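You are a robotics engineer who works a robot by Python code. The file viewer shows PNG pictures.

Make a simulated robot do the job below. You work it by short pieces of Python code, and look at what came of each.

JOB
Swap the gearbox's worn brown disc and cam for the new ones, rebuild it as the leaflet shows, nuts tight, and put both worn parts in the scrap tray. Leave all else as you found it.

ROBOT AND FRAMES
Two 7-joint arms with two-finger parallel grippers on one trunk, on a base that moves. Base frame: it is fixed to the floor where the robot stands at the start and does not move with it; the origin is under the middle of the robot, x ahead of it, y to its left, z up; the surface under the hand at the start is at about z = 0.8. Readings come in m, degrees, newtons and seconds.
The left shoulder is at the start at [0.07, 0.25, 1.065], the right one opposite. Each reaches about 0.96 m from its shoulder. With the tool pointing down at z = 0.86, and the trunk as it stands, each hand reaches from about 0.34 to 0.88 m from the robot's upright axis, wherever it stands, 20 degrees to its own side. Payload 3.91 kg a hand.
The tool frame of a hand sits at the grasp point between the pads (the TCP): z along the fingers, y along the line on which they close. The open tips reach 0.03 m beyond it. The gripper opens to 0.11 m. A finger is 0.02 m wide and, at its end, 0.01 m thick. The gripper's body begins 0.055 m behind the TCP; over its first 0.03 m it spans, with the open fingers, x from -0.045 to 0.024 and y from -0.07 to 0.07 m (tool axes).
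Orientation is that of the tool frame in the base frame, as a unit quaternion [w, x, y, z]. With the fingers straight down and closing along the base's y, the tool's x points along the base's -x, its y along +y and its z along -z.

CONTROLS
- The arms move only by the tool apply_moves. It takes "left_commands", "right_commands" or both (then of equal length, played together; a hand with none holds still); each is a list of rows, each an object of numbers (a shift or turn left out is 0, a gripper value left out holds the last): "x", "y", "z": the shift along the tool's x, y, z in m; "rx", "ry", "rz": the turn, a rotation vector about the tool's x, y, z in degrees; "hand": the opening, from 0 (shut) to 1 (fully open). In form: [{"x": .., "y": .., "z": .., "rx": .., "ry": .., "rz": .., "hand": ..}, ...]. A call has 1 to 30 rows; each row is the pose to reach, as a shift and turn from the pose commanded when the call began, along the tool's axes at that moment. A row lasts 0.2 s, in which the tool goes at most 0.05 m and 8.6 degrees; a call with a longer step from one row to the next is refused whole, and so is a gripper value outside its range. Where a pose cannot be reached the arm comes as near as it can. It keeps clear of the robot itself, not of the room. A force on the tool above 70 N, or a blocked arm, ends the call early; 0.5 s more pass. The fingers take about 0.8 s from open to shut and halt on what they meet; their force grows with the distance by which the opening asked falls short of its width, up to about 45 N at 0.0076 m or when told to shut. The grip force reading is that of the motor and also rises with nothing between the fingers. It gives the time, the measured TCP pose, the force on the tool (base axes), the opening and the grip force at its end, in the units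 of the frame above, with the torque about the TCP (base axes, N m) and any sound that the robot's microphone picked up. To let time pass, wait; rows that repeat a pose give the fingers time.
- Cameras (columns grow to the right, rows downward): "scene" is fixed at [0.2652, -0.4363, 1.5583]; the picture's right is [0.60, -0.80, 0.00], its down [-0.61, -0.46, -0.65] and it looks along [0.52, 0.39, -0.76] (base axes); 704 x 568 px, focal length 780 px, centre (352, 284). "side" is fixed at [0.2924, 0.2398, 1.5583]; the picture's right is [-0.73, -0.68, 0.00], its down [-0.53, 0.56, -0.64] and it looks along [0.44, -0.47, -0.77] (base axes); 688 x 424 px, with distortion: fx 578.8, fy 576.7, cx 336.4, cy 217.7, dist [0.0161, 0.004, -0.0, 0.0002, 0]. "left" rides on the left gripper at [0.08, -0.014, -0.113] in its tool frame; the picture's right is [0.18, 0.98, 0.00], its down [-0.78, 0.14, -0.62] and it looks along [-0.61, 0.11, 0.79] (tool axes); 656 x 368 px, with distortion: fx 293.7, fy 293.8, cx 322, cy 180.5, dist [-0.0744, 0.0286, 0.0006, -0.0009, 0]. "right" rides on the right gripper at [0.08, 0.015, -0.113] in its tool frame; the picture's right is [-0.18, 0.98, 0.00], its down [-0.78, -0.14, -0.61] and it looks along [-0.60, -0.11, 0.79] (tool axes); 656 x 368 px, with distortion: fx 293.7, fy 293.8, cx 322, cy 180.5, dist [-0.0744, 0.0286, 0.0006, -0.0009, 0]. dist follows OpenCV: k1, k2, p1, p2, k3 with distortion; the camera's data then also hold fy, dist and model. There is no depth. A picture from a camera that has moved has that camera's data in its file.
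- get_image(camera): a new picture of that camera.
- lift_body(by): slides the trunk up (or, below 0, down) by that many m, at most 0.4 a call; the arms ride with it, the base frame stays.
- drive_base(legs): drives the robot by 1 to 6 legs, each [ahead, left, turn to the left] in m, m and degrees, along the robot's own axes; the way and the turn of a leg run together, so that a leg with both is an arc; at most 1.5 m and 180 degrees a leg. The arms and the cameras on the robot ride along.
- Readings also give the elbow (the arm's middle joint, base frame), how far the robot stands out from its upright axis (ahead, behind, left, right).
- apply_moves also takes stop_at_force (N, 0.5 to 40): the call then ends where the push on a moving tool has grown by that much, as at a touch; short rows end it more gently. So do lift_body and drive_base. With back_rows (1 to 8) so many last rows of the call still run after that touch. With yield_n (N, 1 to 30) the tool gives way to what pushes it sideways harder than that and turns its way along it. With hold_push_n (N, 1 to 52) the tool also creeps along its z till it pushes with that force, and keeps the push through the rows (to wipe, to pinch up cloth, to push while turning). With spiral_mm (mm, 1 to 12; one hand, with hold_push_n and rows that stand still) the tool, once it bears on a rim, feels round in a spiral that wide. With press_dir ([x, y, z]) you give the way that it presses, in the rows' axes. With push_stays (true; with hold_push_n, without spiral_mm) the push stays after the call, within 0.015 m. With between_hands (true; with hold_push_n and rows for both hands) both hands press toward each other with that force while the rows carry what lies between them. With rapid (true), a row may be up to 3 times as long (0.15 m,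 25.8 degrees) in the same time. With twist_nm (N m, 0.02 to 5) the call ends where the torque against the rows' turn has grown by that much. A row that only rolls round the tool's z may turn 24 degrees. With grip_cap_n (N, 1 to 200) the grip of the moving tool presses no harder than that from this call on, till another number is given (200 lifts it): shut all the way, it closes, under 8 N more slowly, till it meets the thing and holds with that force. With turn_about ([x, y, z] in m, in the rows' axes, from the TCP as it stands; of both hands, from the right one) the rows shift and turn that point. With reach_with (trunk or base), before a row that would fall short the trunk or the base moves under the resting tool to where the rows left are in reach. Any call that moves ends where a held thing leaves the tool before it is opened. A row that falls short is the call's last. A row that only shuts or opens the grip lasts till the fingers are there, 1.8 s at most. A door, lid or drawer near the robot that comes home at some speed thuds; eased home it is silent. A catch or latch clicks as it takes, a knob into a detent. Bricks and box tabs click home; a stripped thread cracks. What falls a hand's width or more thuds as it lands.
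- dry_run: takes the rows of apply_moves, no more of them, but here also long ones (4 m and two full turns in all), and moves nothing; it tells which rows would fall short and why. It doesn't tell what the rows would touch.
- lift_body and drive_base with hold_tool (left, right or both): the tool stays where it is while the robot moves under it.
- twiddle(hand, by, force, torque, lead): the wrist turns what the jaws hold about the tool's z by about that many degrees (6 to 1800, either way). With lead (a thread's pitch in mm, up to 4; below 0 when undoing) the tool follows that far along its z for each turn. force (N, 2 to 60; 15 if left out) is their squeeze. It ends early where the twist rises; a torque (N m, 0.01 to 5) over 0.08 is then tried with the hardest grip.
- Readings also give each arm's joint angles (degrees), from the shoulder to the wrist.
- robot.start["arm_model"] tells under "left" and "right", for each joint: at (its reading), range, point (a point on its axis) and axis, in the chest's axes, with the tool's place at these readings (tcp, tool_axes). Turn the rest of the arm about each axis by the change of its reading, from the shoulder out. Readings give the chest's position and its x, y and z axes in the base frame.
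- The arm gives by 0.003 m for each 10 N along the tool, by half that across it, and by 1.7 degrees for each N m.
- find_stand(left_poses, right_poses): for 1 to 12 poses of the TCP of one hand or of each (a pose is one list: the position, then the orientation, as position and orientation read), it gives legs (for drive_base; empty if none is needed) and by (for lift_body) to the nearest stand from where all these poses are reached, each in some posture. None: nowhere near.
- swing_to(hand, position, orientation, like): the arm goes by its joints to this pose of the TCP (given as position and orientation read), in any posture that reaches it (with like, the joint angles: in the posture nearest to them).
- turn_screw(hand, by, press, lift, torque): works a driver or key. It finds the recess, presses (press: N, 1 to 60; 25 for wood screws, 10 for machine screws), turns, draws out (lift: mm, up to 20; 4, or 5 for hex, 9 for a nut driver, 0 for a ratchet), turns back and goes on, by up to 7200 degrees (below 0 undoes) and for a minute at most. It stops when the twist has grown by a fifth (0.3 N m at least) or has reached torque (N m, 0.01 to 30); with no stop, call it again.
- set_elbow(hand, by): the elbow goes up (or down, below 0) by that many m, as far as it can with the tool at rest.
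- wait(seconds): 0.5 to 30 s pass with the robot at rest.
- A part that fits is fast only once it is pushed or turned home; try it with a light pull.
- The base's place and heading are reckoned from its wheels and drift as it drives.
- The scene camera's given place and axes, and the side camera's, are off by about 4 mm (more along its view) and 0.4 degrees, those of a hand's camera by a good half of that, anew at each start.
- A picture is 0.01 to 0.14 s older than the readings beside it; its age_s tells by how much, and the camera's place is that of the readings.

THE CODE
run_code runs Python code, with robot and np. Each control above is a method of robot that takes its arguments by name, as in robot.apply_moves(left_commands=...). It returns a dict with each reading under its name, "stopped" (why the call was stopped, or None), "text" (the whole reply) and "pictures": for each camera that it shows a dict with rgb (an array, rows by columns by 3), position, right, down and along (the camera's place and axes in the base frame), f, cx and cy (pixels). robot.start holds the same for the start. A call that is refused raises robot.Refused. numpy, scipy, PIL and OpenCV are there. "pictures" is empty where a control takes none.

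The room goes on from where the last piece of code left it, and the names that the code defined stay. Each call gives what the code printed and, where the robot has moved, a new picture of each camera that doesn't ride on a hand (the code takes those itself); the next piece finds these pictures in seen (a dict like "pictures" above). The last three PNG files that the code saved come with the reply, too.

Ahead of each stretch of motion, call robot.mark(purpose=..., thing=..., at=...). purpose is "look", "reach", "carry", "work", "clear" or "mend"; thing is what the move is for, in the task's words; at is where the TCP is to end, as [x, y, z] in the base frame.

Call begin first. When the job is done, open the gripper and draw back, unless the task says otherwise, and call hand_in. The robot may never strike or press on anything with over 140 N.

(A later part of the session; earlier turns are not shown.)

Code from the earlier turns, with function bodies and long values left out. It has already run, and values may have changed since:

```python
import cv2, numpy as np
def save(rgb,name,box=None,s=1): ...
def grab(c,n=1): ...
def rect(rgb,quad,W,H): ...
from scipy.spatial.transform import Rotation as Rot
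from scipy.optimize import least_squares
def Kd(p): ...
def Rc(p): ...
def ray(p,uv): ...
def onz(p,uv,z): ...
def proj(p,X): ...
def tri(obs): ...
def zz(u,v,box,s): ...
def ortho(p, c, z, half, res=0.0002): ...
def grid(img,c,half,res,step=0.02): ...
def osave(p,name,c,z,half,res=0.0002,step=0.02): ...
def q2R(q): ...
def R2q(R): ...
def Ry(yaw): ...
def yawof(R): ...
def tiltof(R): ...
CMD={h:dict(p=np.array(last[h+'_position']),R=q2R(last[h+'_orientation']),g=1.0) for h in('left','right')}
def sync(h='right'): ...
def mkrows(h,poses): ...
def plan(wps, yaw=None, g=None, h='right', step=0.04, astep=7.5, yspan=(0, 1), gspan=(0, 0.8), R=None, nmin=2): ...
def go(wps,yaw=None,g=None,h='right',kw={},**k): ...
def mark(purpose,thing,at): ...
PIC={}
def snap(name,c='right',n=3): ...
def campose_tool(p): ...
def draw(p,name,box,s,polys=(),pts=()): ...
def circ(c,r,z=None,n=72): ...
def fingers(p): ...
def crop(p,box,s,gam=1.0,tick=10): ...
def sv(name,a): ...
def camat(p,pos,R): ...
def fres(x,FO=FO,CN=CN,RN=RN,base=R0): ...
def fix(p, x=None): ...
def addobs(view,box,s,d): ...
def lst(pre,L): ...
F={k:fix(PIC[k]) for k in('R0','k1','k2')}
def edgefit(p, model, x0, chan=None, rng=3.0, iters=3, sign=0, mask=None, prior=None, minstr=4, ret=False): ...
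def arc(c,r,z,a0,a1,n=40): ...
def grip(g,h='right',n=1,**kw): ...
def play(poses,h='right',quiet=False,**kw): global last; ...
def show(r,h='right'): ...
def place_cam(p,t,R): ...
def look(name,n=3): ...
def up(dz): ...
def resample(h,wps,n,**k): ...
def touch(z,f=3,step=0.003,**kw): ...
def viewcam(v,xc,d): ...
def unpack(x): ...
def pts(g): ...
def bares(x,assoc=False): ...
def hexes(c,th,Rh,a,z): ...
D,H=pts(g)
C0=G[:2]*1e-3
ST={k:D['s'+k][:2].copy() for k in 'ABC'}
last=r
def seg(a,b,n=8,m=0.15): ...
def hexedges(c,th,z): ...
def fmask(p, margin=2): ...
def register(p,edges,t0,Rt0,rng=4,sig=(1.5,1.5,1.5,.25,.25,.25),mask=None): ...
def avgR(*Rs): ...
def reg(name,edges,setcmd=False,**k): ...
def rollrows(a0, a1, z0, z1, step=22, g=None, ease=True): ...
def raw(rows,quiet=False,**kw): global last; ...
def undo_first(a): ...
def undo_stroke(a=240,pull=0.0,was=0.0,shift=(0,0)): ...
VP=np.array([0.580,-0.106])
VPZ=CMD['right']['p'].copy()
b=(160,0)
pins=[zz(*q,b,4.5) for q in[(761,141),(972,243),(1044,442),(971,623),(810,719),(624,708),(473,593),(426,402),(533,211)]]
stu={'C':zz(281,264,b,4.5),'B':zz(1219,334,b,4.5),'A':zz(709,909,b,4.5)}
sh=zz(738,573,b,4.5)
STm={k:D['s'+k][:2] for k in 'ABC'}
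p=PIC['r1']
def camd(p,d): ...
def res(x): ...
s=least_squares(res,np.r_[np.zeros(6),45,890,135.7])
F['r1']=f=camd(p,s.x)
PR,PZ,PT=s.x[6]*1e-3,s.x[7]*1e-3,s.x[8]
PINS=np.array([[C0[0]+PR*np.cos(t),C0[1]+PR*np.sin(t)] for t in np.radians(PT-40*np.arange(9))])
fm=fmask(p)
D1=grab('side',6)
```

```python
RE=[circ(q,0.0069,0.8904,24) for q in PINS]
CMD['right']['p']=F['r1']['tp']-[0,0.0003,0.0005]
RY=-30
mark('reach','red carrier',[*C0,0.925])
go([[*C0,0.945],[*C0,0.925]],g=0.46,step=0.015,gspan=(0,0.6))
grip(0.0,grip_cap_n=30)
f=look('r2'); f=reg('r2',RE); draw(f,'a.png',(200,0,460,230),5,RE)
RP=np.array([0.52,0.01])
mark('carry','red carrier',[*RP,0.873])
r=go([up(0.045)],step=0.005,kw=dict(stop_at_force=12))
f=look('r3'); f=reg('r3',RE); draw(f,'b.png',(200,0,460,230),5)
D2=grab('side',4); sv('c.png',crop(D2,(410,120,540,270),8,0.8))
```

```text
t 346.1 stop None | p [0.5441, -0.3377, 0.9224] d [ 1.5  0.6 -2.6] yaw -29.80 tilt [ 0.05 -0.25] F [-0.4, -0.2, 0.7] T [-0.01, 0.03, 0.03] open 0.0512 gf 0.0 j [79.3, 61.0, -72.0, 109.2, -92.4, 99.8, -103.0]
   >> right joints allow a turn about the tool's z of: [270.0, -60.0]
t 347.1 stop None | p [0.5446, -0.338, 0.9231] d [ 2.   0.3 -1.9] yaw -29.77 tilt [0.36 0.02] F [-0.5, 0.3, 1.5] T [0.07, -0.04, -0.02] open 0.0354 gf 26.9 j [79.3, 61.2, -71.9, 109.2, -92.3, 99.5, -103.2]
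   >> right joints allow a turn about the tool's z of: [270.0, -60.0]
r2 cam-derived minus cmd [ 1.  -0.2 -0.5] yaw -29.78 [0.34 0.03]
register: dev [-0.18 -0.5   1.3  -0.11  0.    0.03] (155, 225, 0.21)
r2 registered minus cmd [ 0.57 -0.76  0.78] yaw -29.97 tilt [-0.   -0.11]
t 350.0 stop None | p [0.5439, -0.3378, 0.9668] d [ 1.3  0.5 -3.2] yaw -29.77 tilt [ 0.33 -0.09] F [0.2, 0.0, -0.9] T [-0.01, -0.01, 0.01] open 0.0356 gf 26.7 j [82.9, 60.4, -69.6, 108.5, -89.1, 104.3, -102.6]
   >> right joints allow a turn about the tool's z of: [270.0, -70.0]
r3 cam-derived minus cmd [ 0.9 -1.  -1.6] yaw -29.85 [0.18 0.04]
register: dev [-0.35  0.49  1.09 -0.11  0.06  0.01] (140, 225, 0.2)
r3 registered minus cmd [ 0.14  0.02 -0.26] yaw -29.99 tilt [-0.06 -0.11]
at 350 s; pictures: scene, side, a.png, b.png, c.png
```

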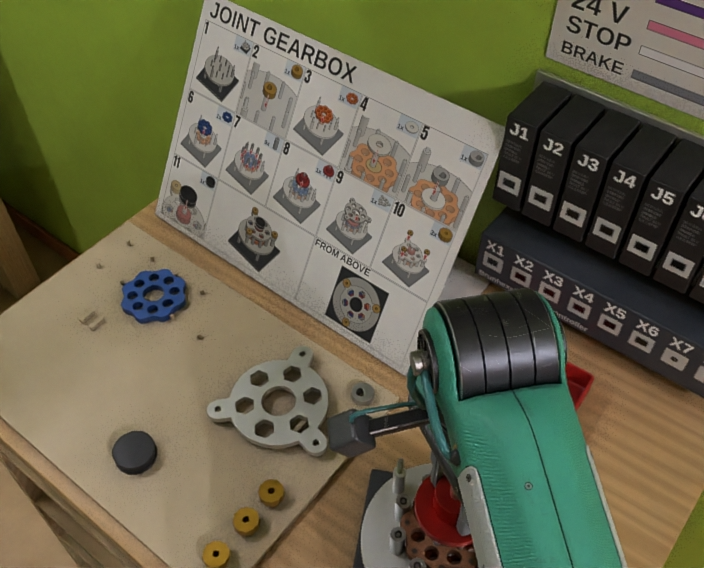

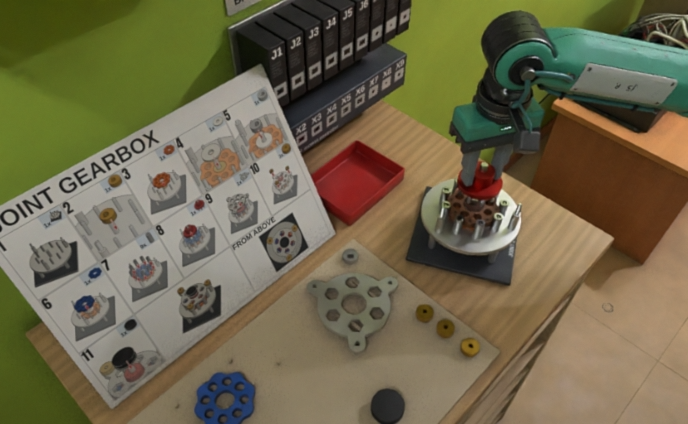

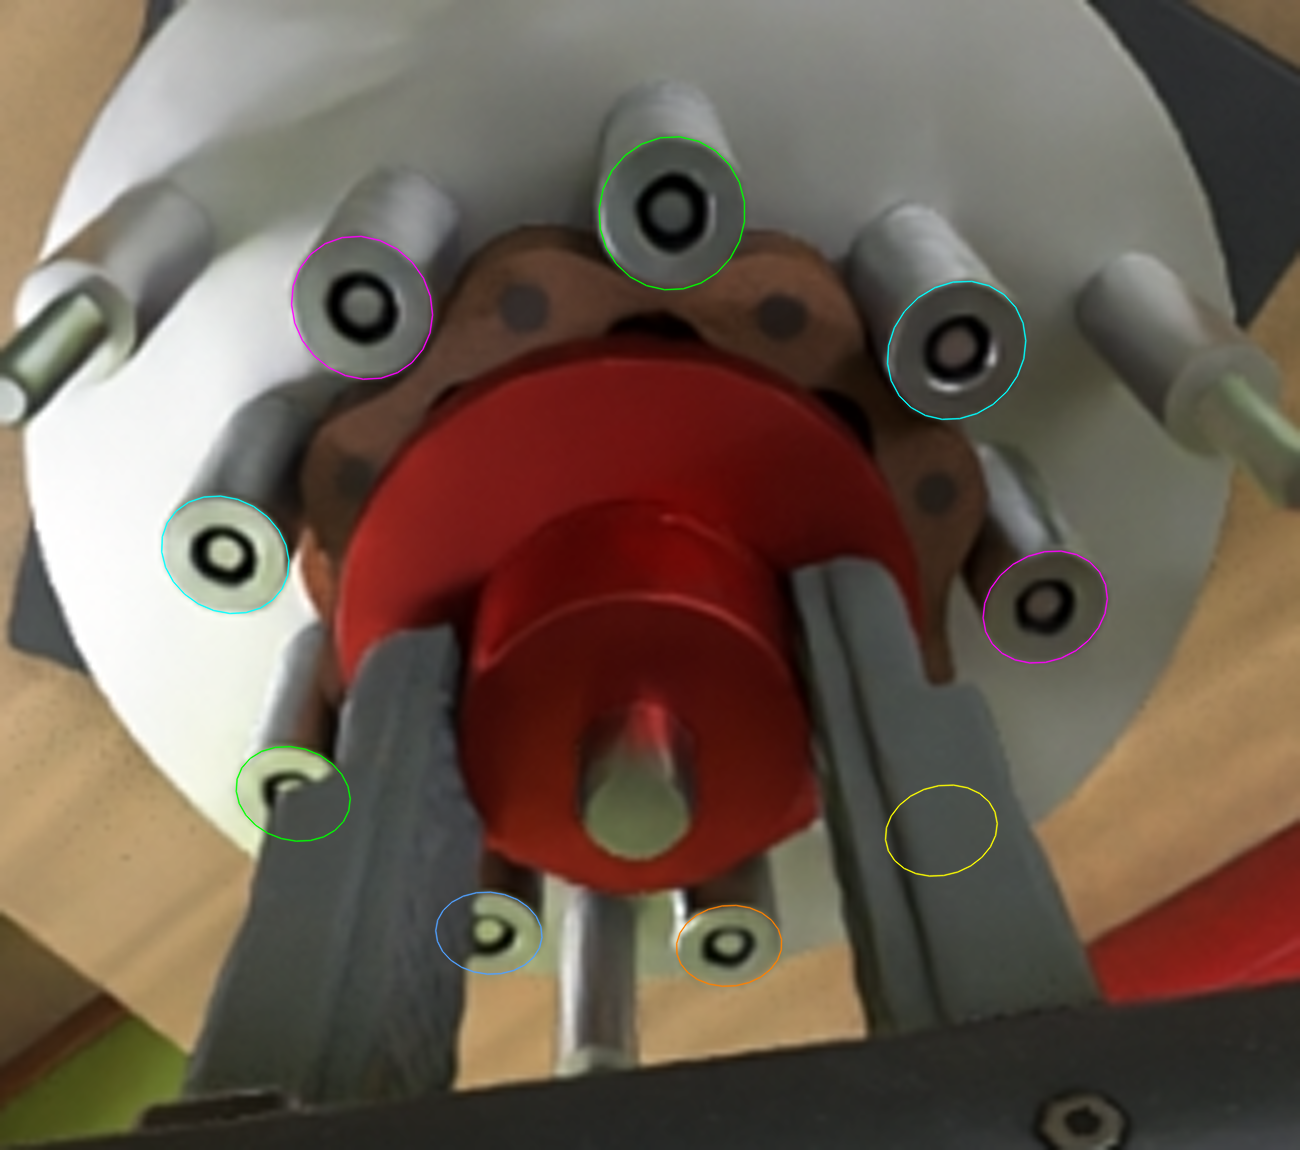

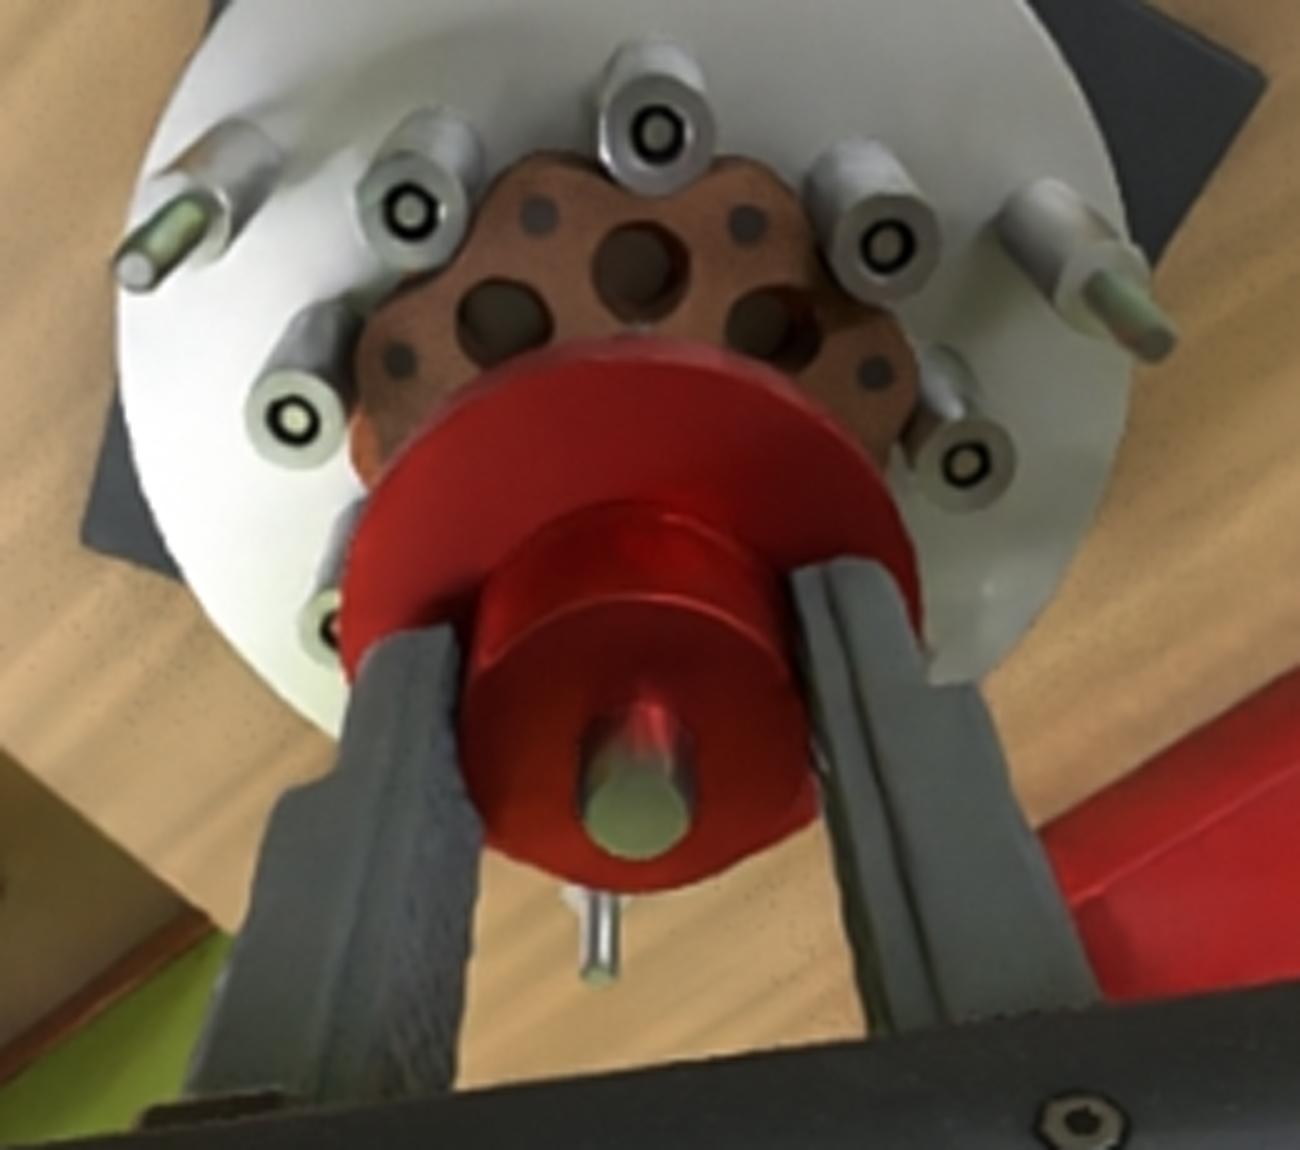

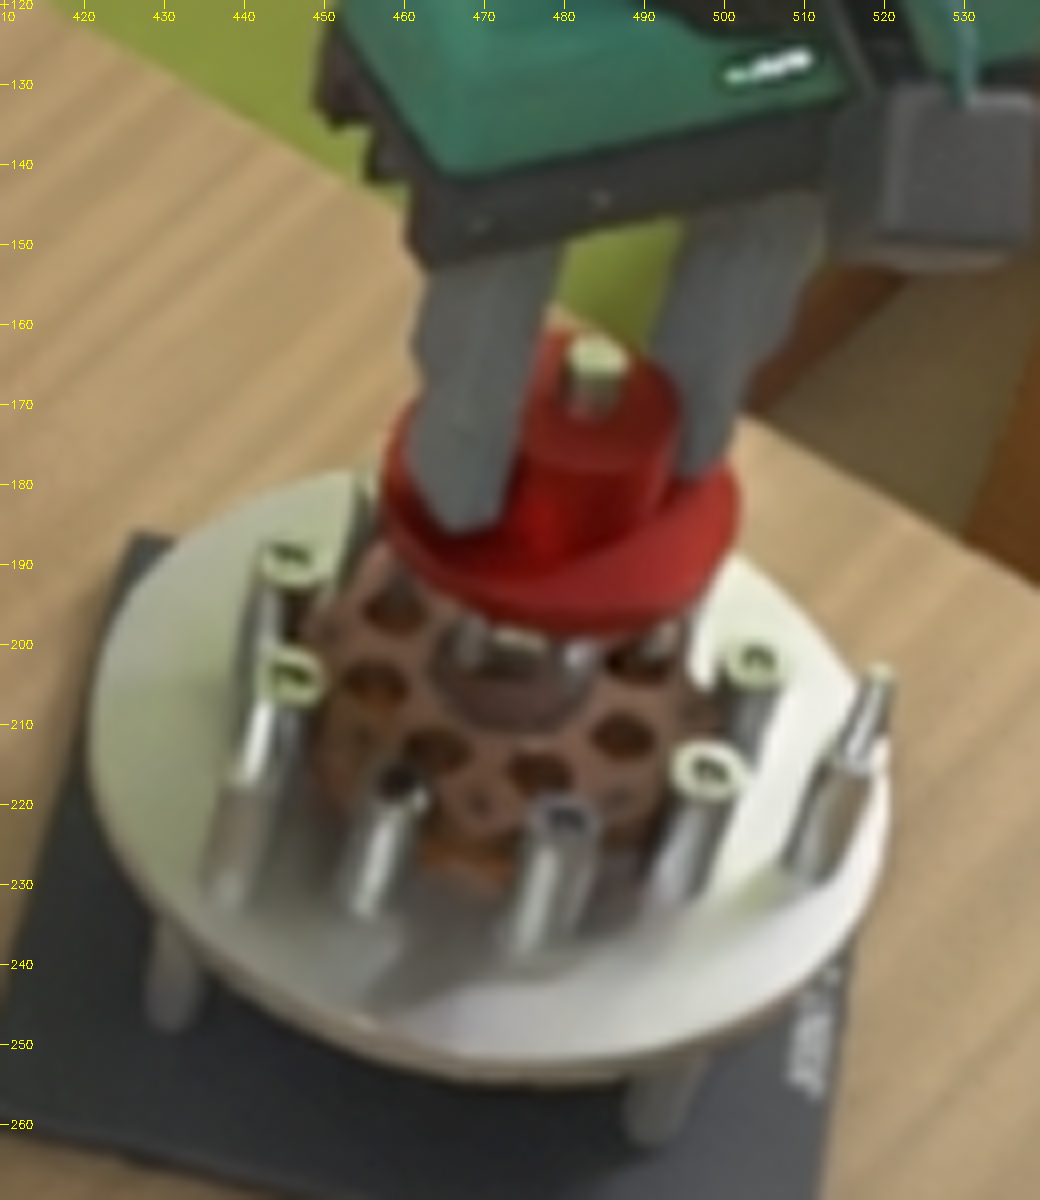

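```python
go([up(0.022),[0.535,-0.27,1.0],[0.522,-0.07,0.96],[*RP,0.91],[*RP,0.884]],step=0.04)
S2=grab('scene',4); D3=grab('side',4)
r=touch(0.86); RPZ=CMD['right']['p'].copy(); print(RPZ)
f=look('r4'); draw(f,'a.png',(200,0,460,230),4)
sv('b.png',crop(D3,(410,140,540,270),9,0.8))
sv('c.png',crop(S2,(340,430,560,568),6,0.8))
```

```text
t 353.9 stop None | p [0.5187, 0.0127, 0.8802] d [-1.3  2.7 -3.8] yaw -29.91 tilt [ 0.22 -0.06] F [0.2, 0.4, -0.4] T [-0.03, -0.01, -0.01] open 0.0356 gf 27.3 j [83.6, 17.9, -84.8, 102.0, -95.7, 94.3, -66.6]
   >> right joints allow a turn about the tool's z of: [240.0, -100.0]
t 355.5 stop stopped in row 6 (right hand): the force on the tool changed by as much as was asked; the commanded pose now lies on the row's line, as far along as the tool got | p [0.52, 0.0112, 0.8701] d [ 0.   1.2 -0.8] yaw -29.91 tilt [0.36 0.02] F [0.8, -0.4, -0.5] T [0.0, -0.04, 0.01] open 0.0356 gf 27.0 j [82.8, 17.9, -85.5, 102.0, -96.7, 93.6, -66.6]
   >> right joints allow a turn about the tool's z of: [240.0, -100.0] / stopped in row 6 (right hand): the force on the tool changed by as much as was asked; the commanded pose now lies on the row's line, as far along as the tool got
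[0.52   0.01   0.8709]
r4 cam-derived minus cmd [-2.   0.8  1. ] yaw -29.87 [ 0.39 -0.02]
at 356 s; pictures: scene, side, a.png, b.png, c.png
```

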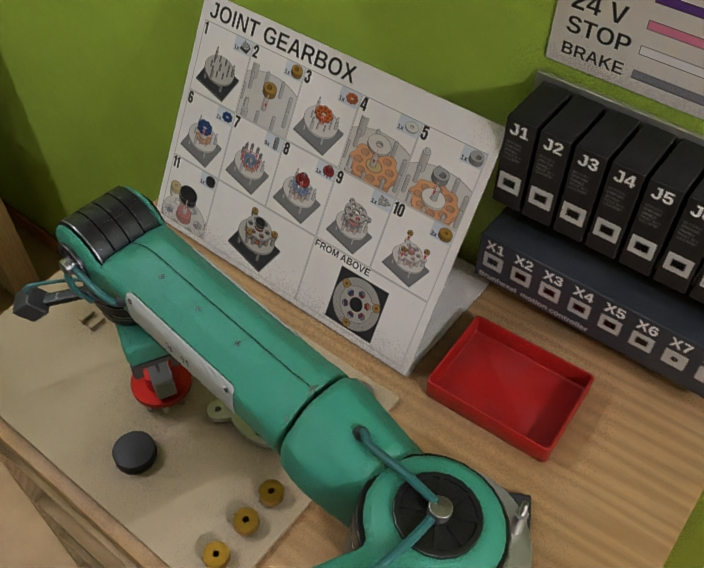

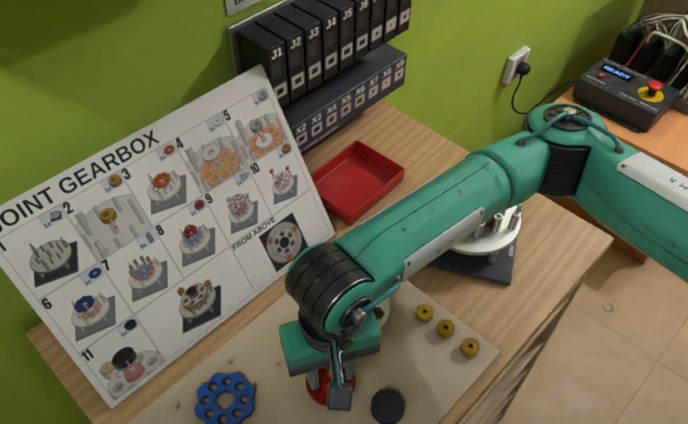

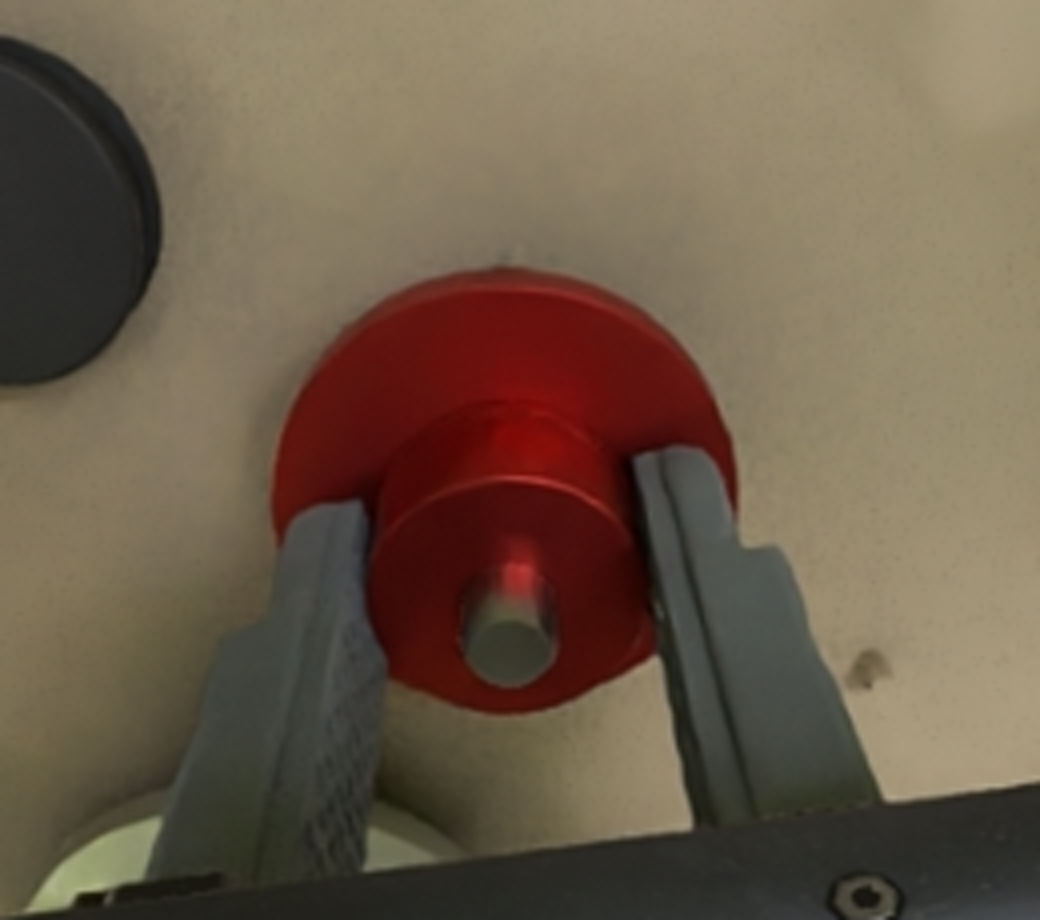

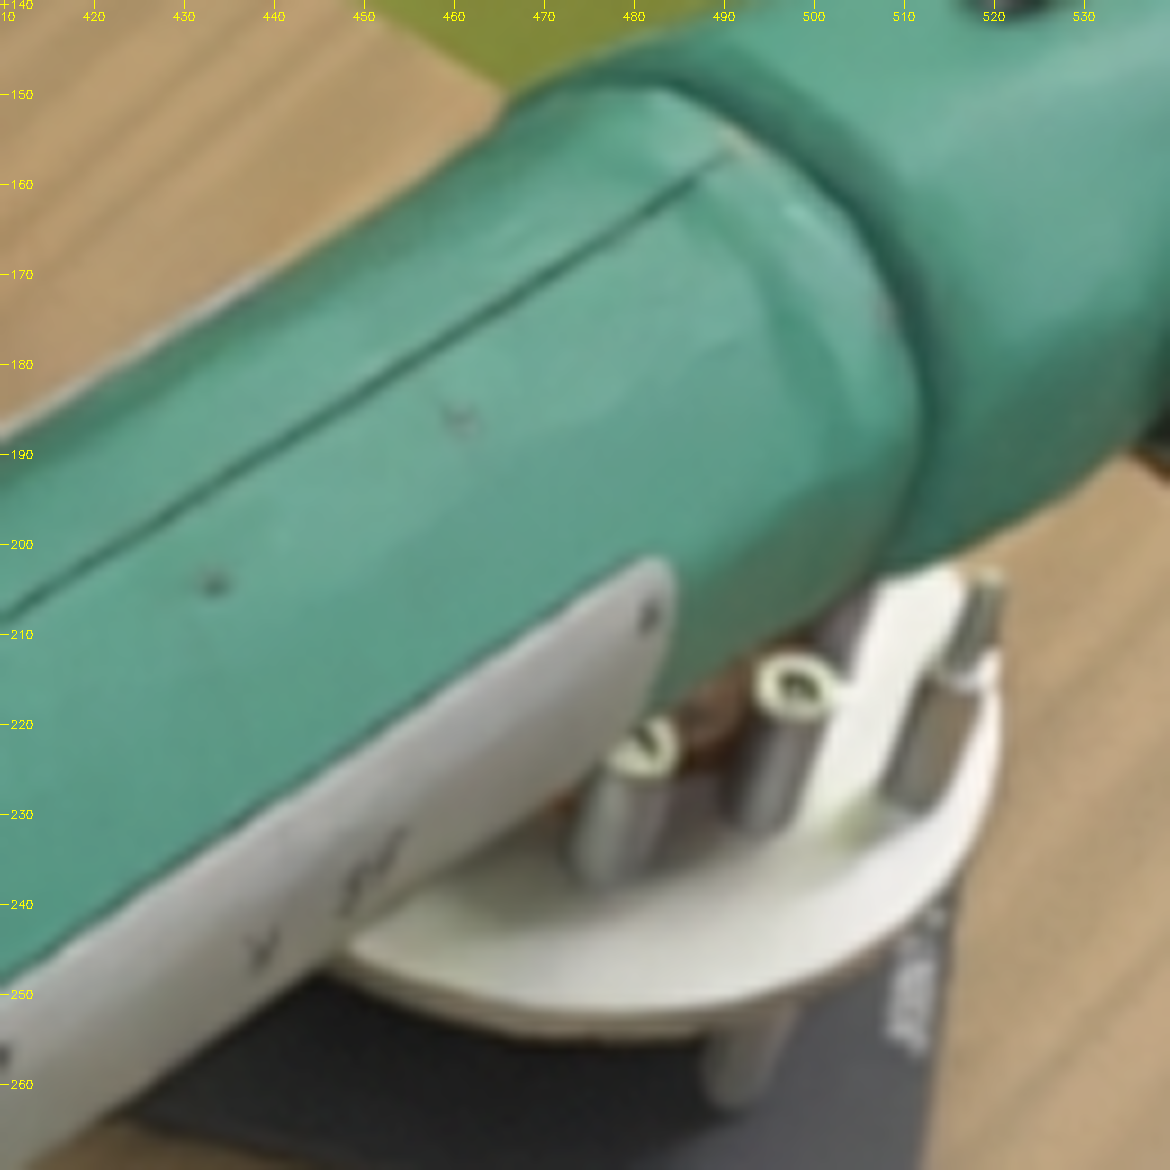

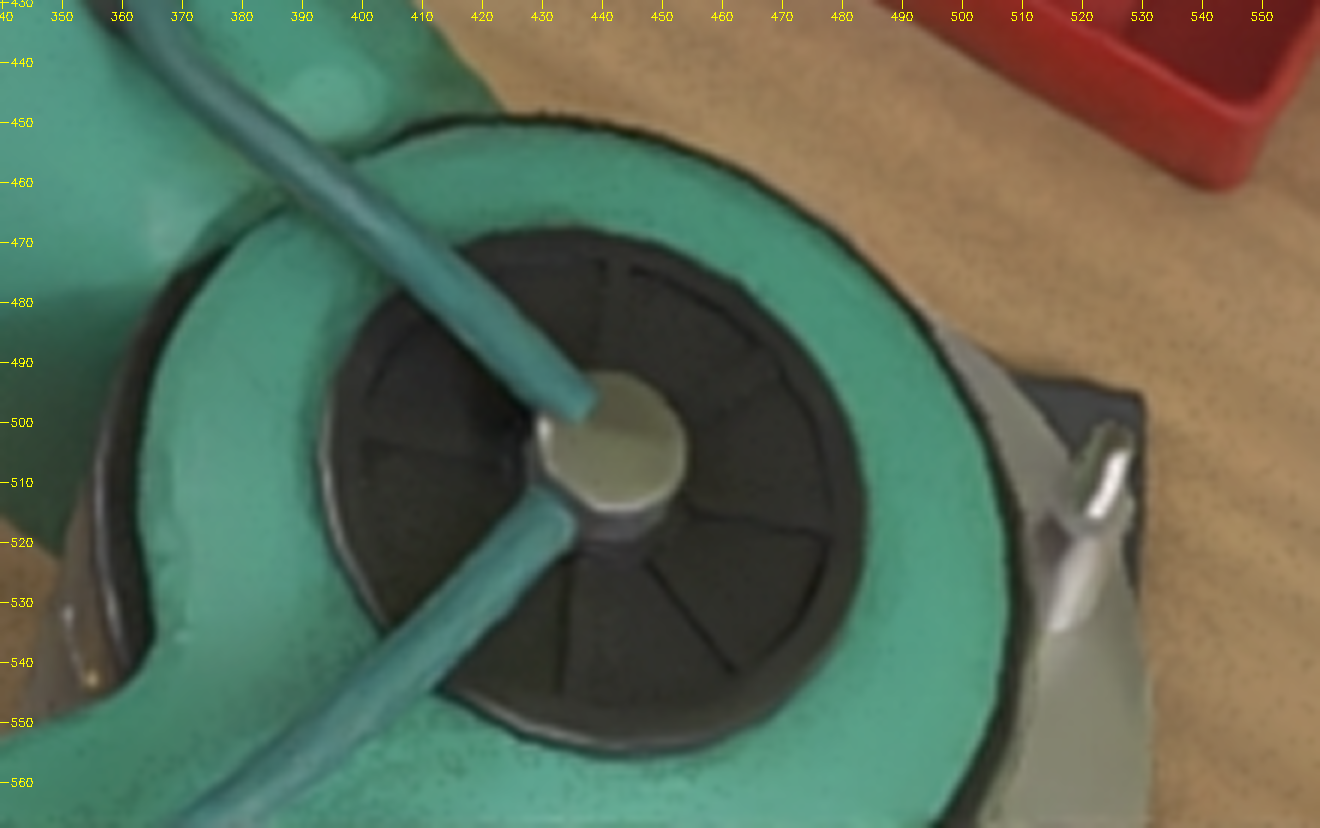

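```python
print(last['right_elbow'])
mark('clear','red carrier',up(0.04))
grip(0.48)
f=look('r5')
mark('reach','roller',[*C0,0.93])
go([up(0.045),[0.525,-0.08,0.96],[0.538,-0.27,0.968],[*C0,0.95]],yaw=-30,g=0.75,gspan=(0.3,0.8),step=0.045)
f=look('d1',5); f=reg('d1',RE)
draw(f,'a.png',(200,0,460,210),6)
osave(f,'b.png',C0,0.879,0.065,0.0001,0.01)
```

```text
[0.4535, -0.3542, 1.0432]
t 356.7 stop None | p [0.5201, 0.0105, 0.87] d [ 0.1  0.5 -0.9] yaw -29.91 tilt [0.36 0.02] F [1.0, -0.1, 0.3] T [-0.01, 0.02, -0.01] open 0.0523 gf 0.0 j [82.9, 18.0, -85.4, 102.0, -96.6, 93.6, -66.7]
   >> right joints allow a turn about the tool's z of: [240.0, -100.0]
r5 cam-derived minus cmd [-0.8 -0.1  0.3] yaw -29.86 [ 0.27 -0.02]
t 360.9 stop None | p [0.5444, -0.3374, 0.9495] d [ 1.8  0.9 -0.5] yaw -29.66 tilt [0.17 0.19] F [1.0, 0.7, -0.2] T [0.0, 0.0, 0.01] open 0.0827 gf 0.0 j [84.4, 61.3, -74.7, 108.9, -89.4, 100.3, -103.1]
   >> right joints allow a turn about the tool's z of: [270.0, -60.0]
d1 cam-derived minus cmd [ 0.  -1.2  0.6] yaw -29.78 [0.2  0.26]
register: dev [ 0.02 -0.    1.69  0.19 -0.    0.15] (211, 225, 0.21)
d1 registered minus cmd [ 0.38 -0.4   1.98] yaw -29.85 tilt [0.   0.19]
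at 361 s; pictures: scene, side, a.png, b.png
```

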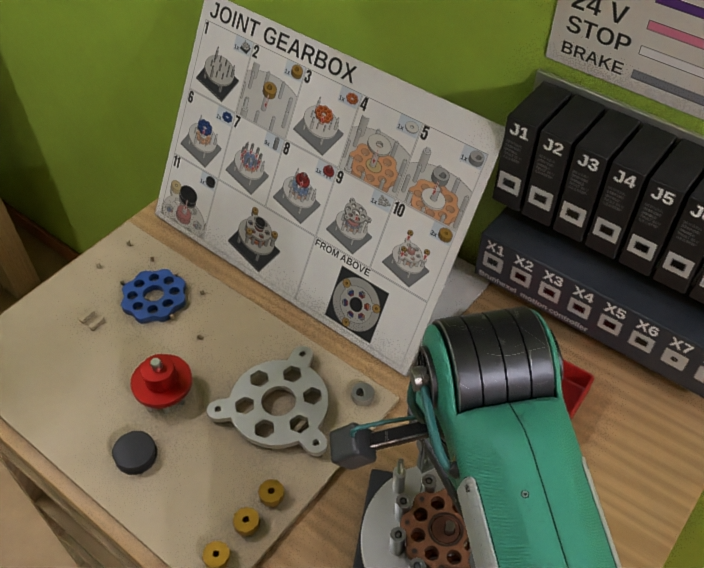

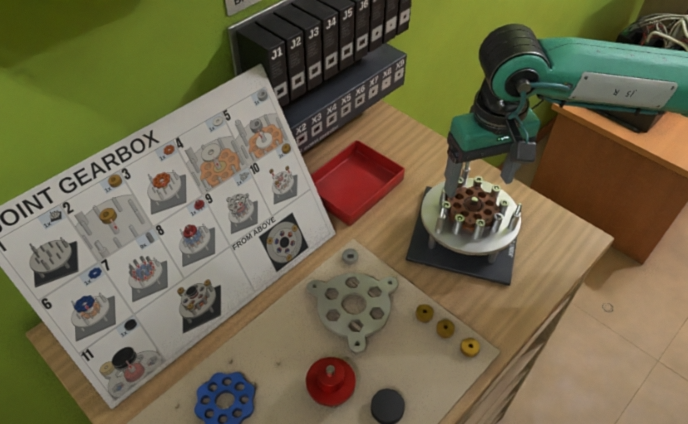

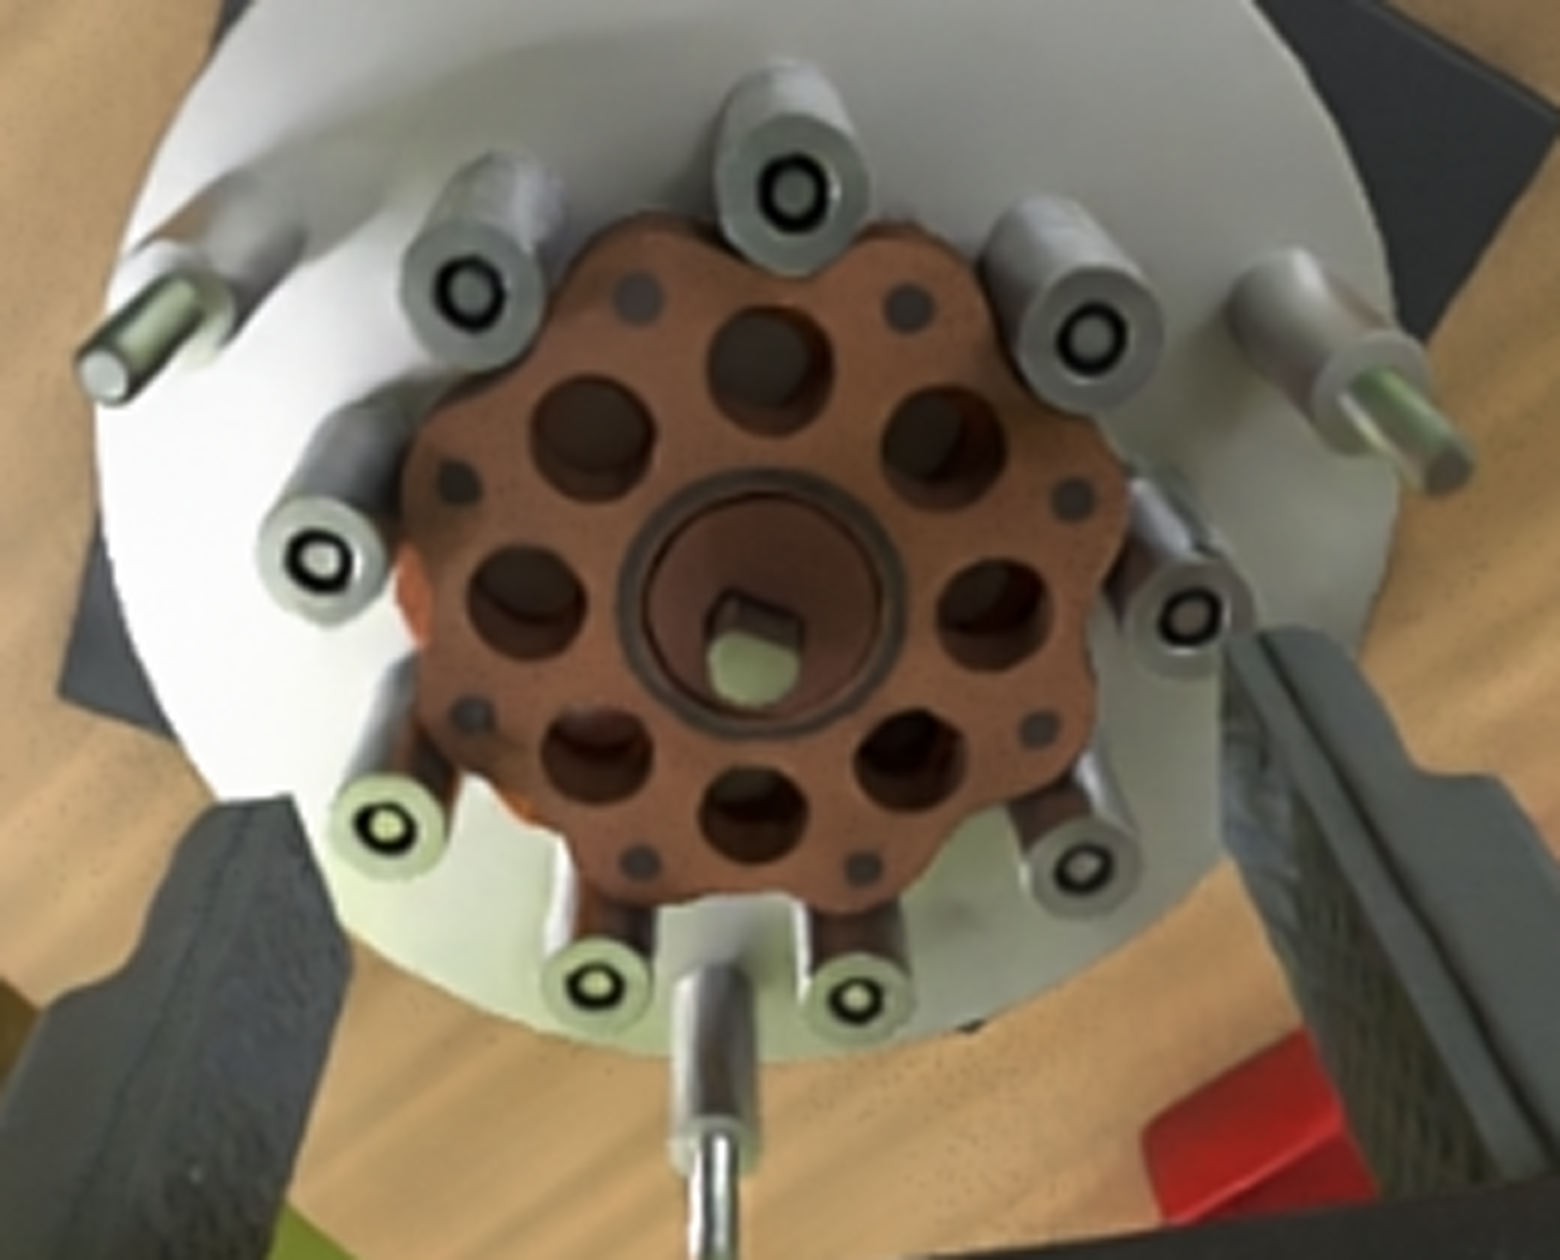

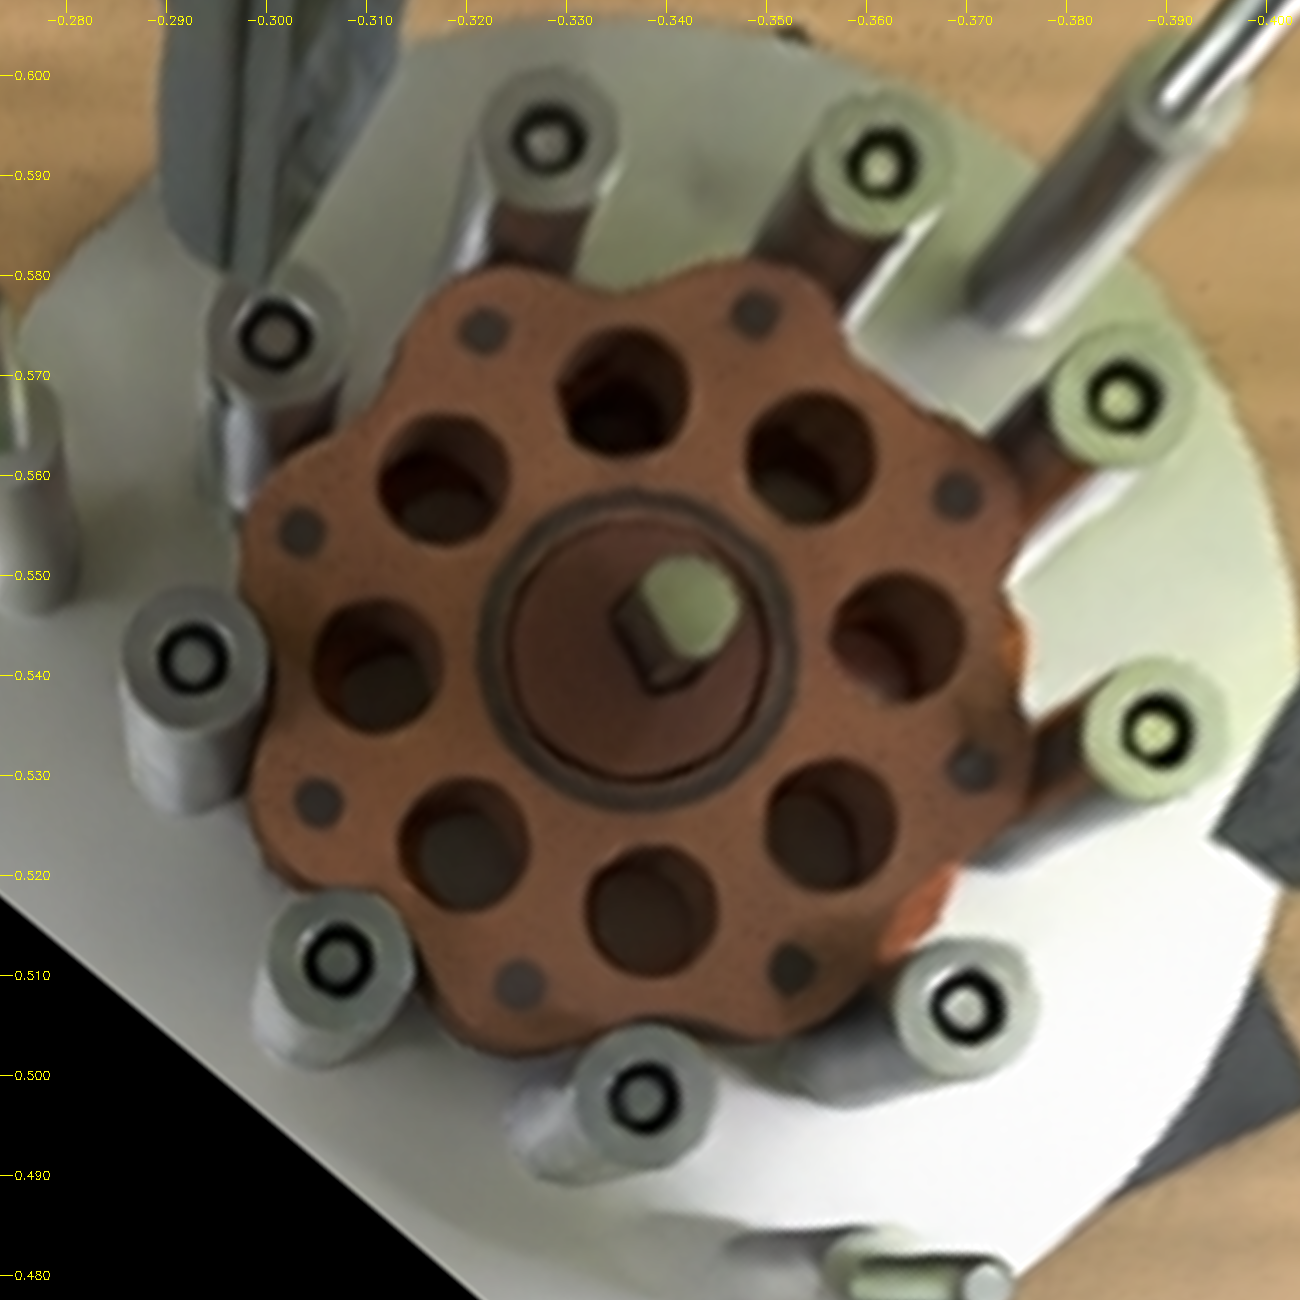

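```python
def profile(e,rr,R=0.046,n=320):
    t=np.linspace(0,2*np.pi,n+1)
    Pp=np.c_[R*np.cos(t)-e*np.cos(9*t),R*np.sin(t)-e*np.sin(9*t)]
    d=np.c_[-R*np.sin(t)+9*e*np.sin(9*t),R*np.cos(t)-9*e*np.cos(9*t)]; d/=np.linalg.norm(d,axis=1)[:,None]
    return Pp+rr*np.c_[-d[:,1],d[:,0]]
def rot2(a): a=np.radians(a); return np.array([[np.cos(a),-np.sin(a)],[np.sin(a),np.cos(a)]])
def discmodel(c,z,ph,e=0.0025,rr=0.0073,Rh=0.026,rh=0.0065,rb=0.013,outer=True,bore=True):
    L=[circ(np.array(c)+rot2(ph+45*k)@[Rh,0],rh,z,20) for k in range(8)]
    if bore: L.append(circ(c,rb,z,36))
    if outer:
        Q=profile(e,rr)@rot2(ph).T+c; L.append(np.c_[Q,np.full(len(Q),z)])
    return L
f=F['d1']; fm=fmask(PIC['d1'])
for z in(0.880,0.882,0.884):
    c0=onz(f,proj(f,[0.5425,-0.337,0.879])[0],z)[:2]
    x,i=edgefit(f,lambda y:discmodel(y[:2],z,y[2],Rh=y[3],rh=y[4],outer=False,bore=False),[*c0,138.4,0.026,0.0065],rng=2,mask=fm)
    ev=(x[:2]-C0)*1e3
    y,i2=edgefit(f,lambda y:discmodel(x[:2],z,x[2],y[0],y[1])[-1:],[0.0025,0.0075],rng=2,mask=fm)
    print(z,x,i,'ecc',np.linalg.norm(ev),np.degrees(np.arctan2(ev[1],ev[0])),'prof',y*1e3,i2)
# dark spots triangulated between views
sp={'r2':[zz(523,306,(200,0),5),zz(783,317,(200,0),5),zz(936,494,(200,0),5)],'r3':[zz(540,215,(200,0),5),zz(748,225,(200,0),5),zz(876,371,(200,0),5)],'d1':[zz(637,297,(200,0),6),zz(910,308,(200,0),6),zz(1074,497,(200,0),6)]}
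for i in range(3): print(tri([(F[v],sp[v][i]) for v in sp]))
sv('a.png',crop(PIC['d1'],(295,70,360,130),18,0.6))
```

```text
0.88 [  0.542   -0.3368 138.1113   0.0259   0.0067] (168, 168, 0.1) ecc 1.5789507631259365 110.53285044939798 prof [2.3668 7.2138] (285, 321, 0.31)
0.882 [  0.5413  -0.3363 138.112    0.0256   0.0066] (168, 168, 0.11) ecc 2.335103233449587 121.46222802082539 prof [2.3136 7.5942] (281, 321, 0.31)
0.884 [  0.5407  -0.3358 138.1133   0.0253   0.0065] (168, 168, 0.11) ecc 3.1380941240229006 126.97397453696863 prof [2.2702 7.9796] (282, 321, 0.3)
(array([ 0.5085, -0.3248,  0.8813]), [array([0.1, 0. ]), array([-0.3, -0. ]), array([0.2, 0. ])])
(array([ 0.5271, -0.305 ,  0.8801]), [array([-0.1, -0. ]), array([ 0. , -0.2]), array([0. , 0.2])])
(array([ 0.5518, -0.3029,  0.8849]), [array([ 0.1, -0.1]), array([-0.1, -0.1]), array([0. , 0.2])])
at 361 s; pictures: a.png
```

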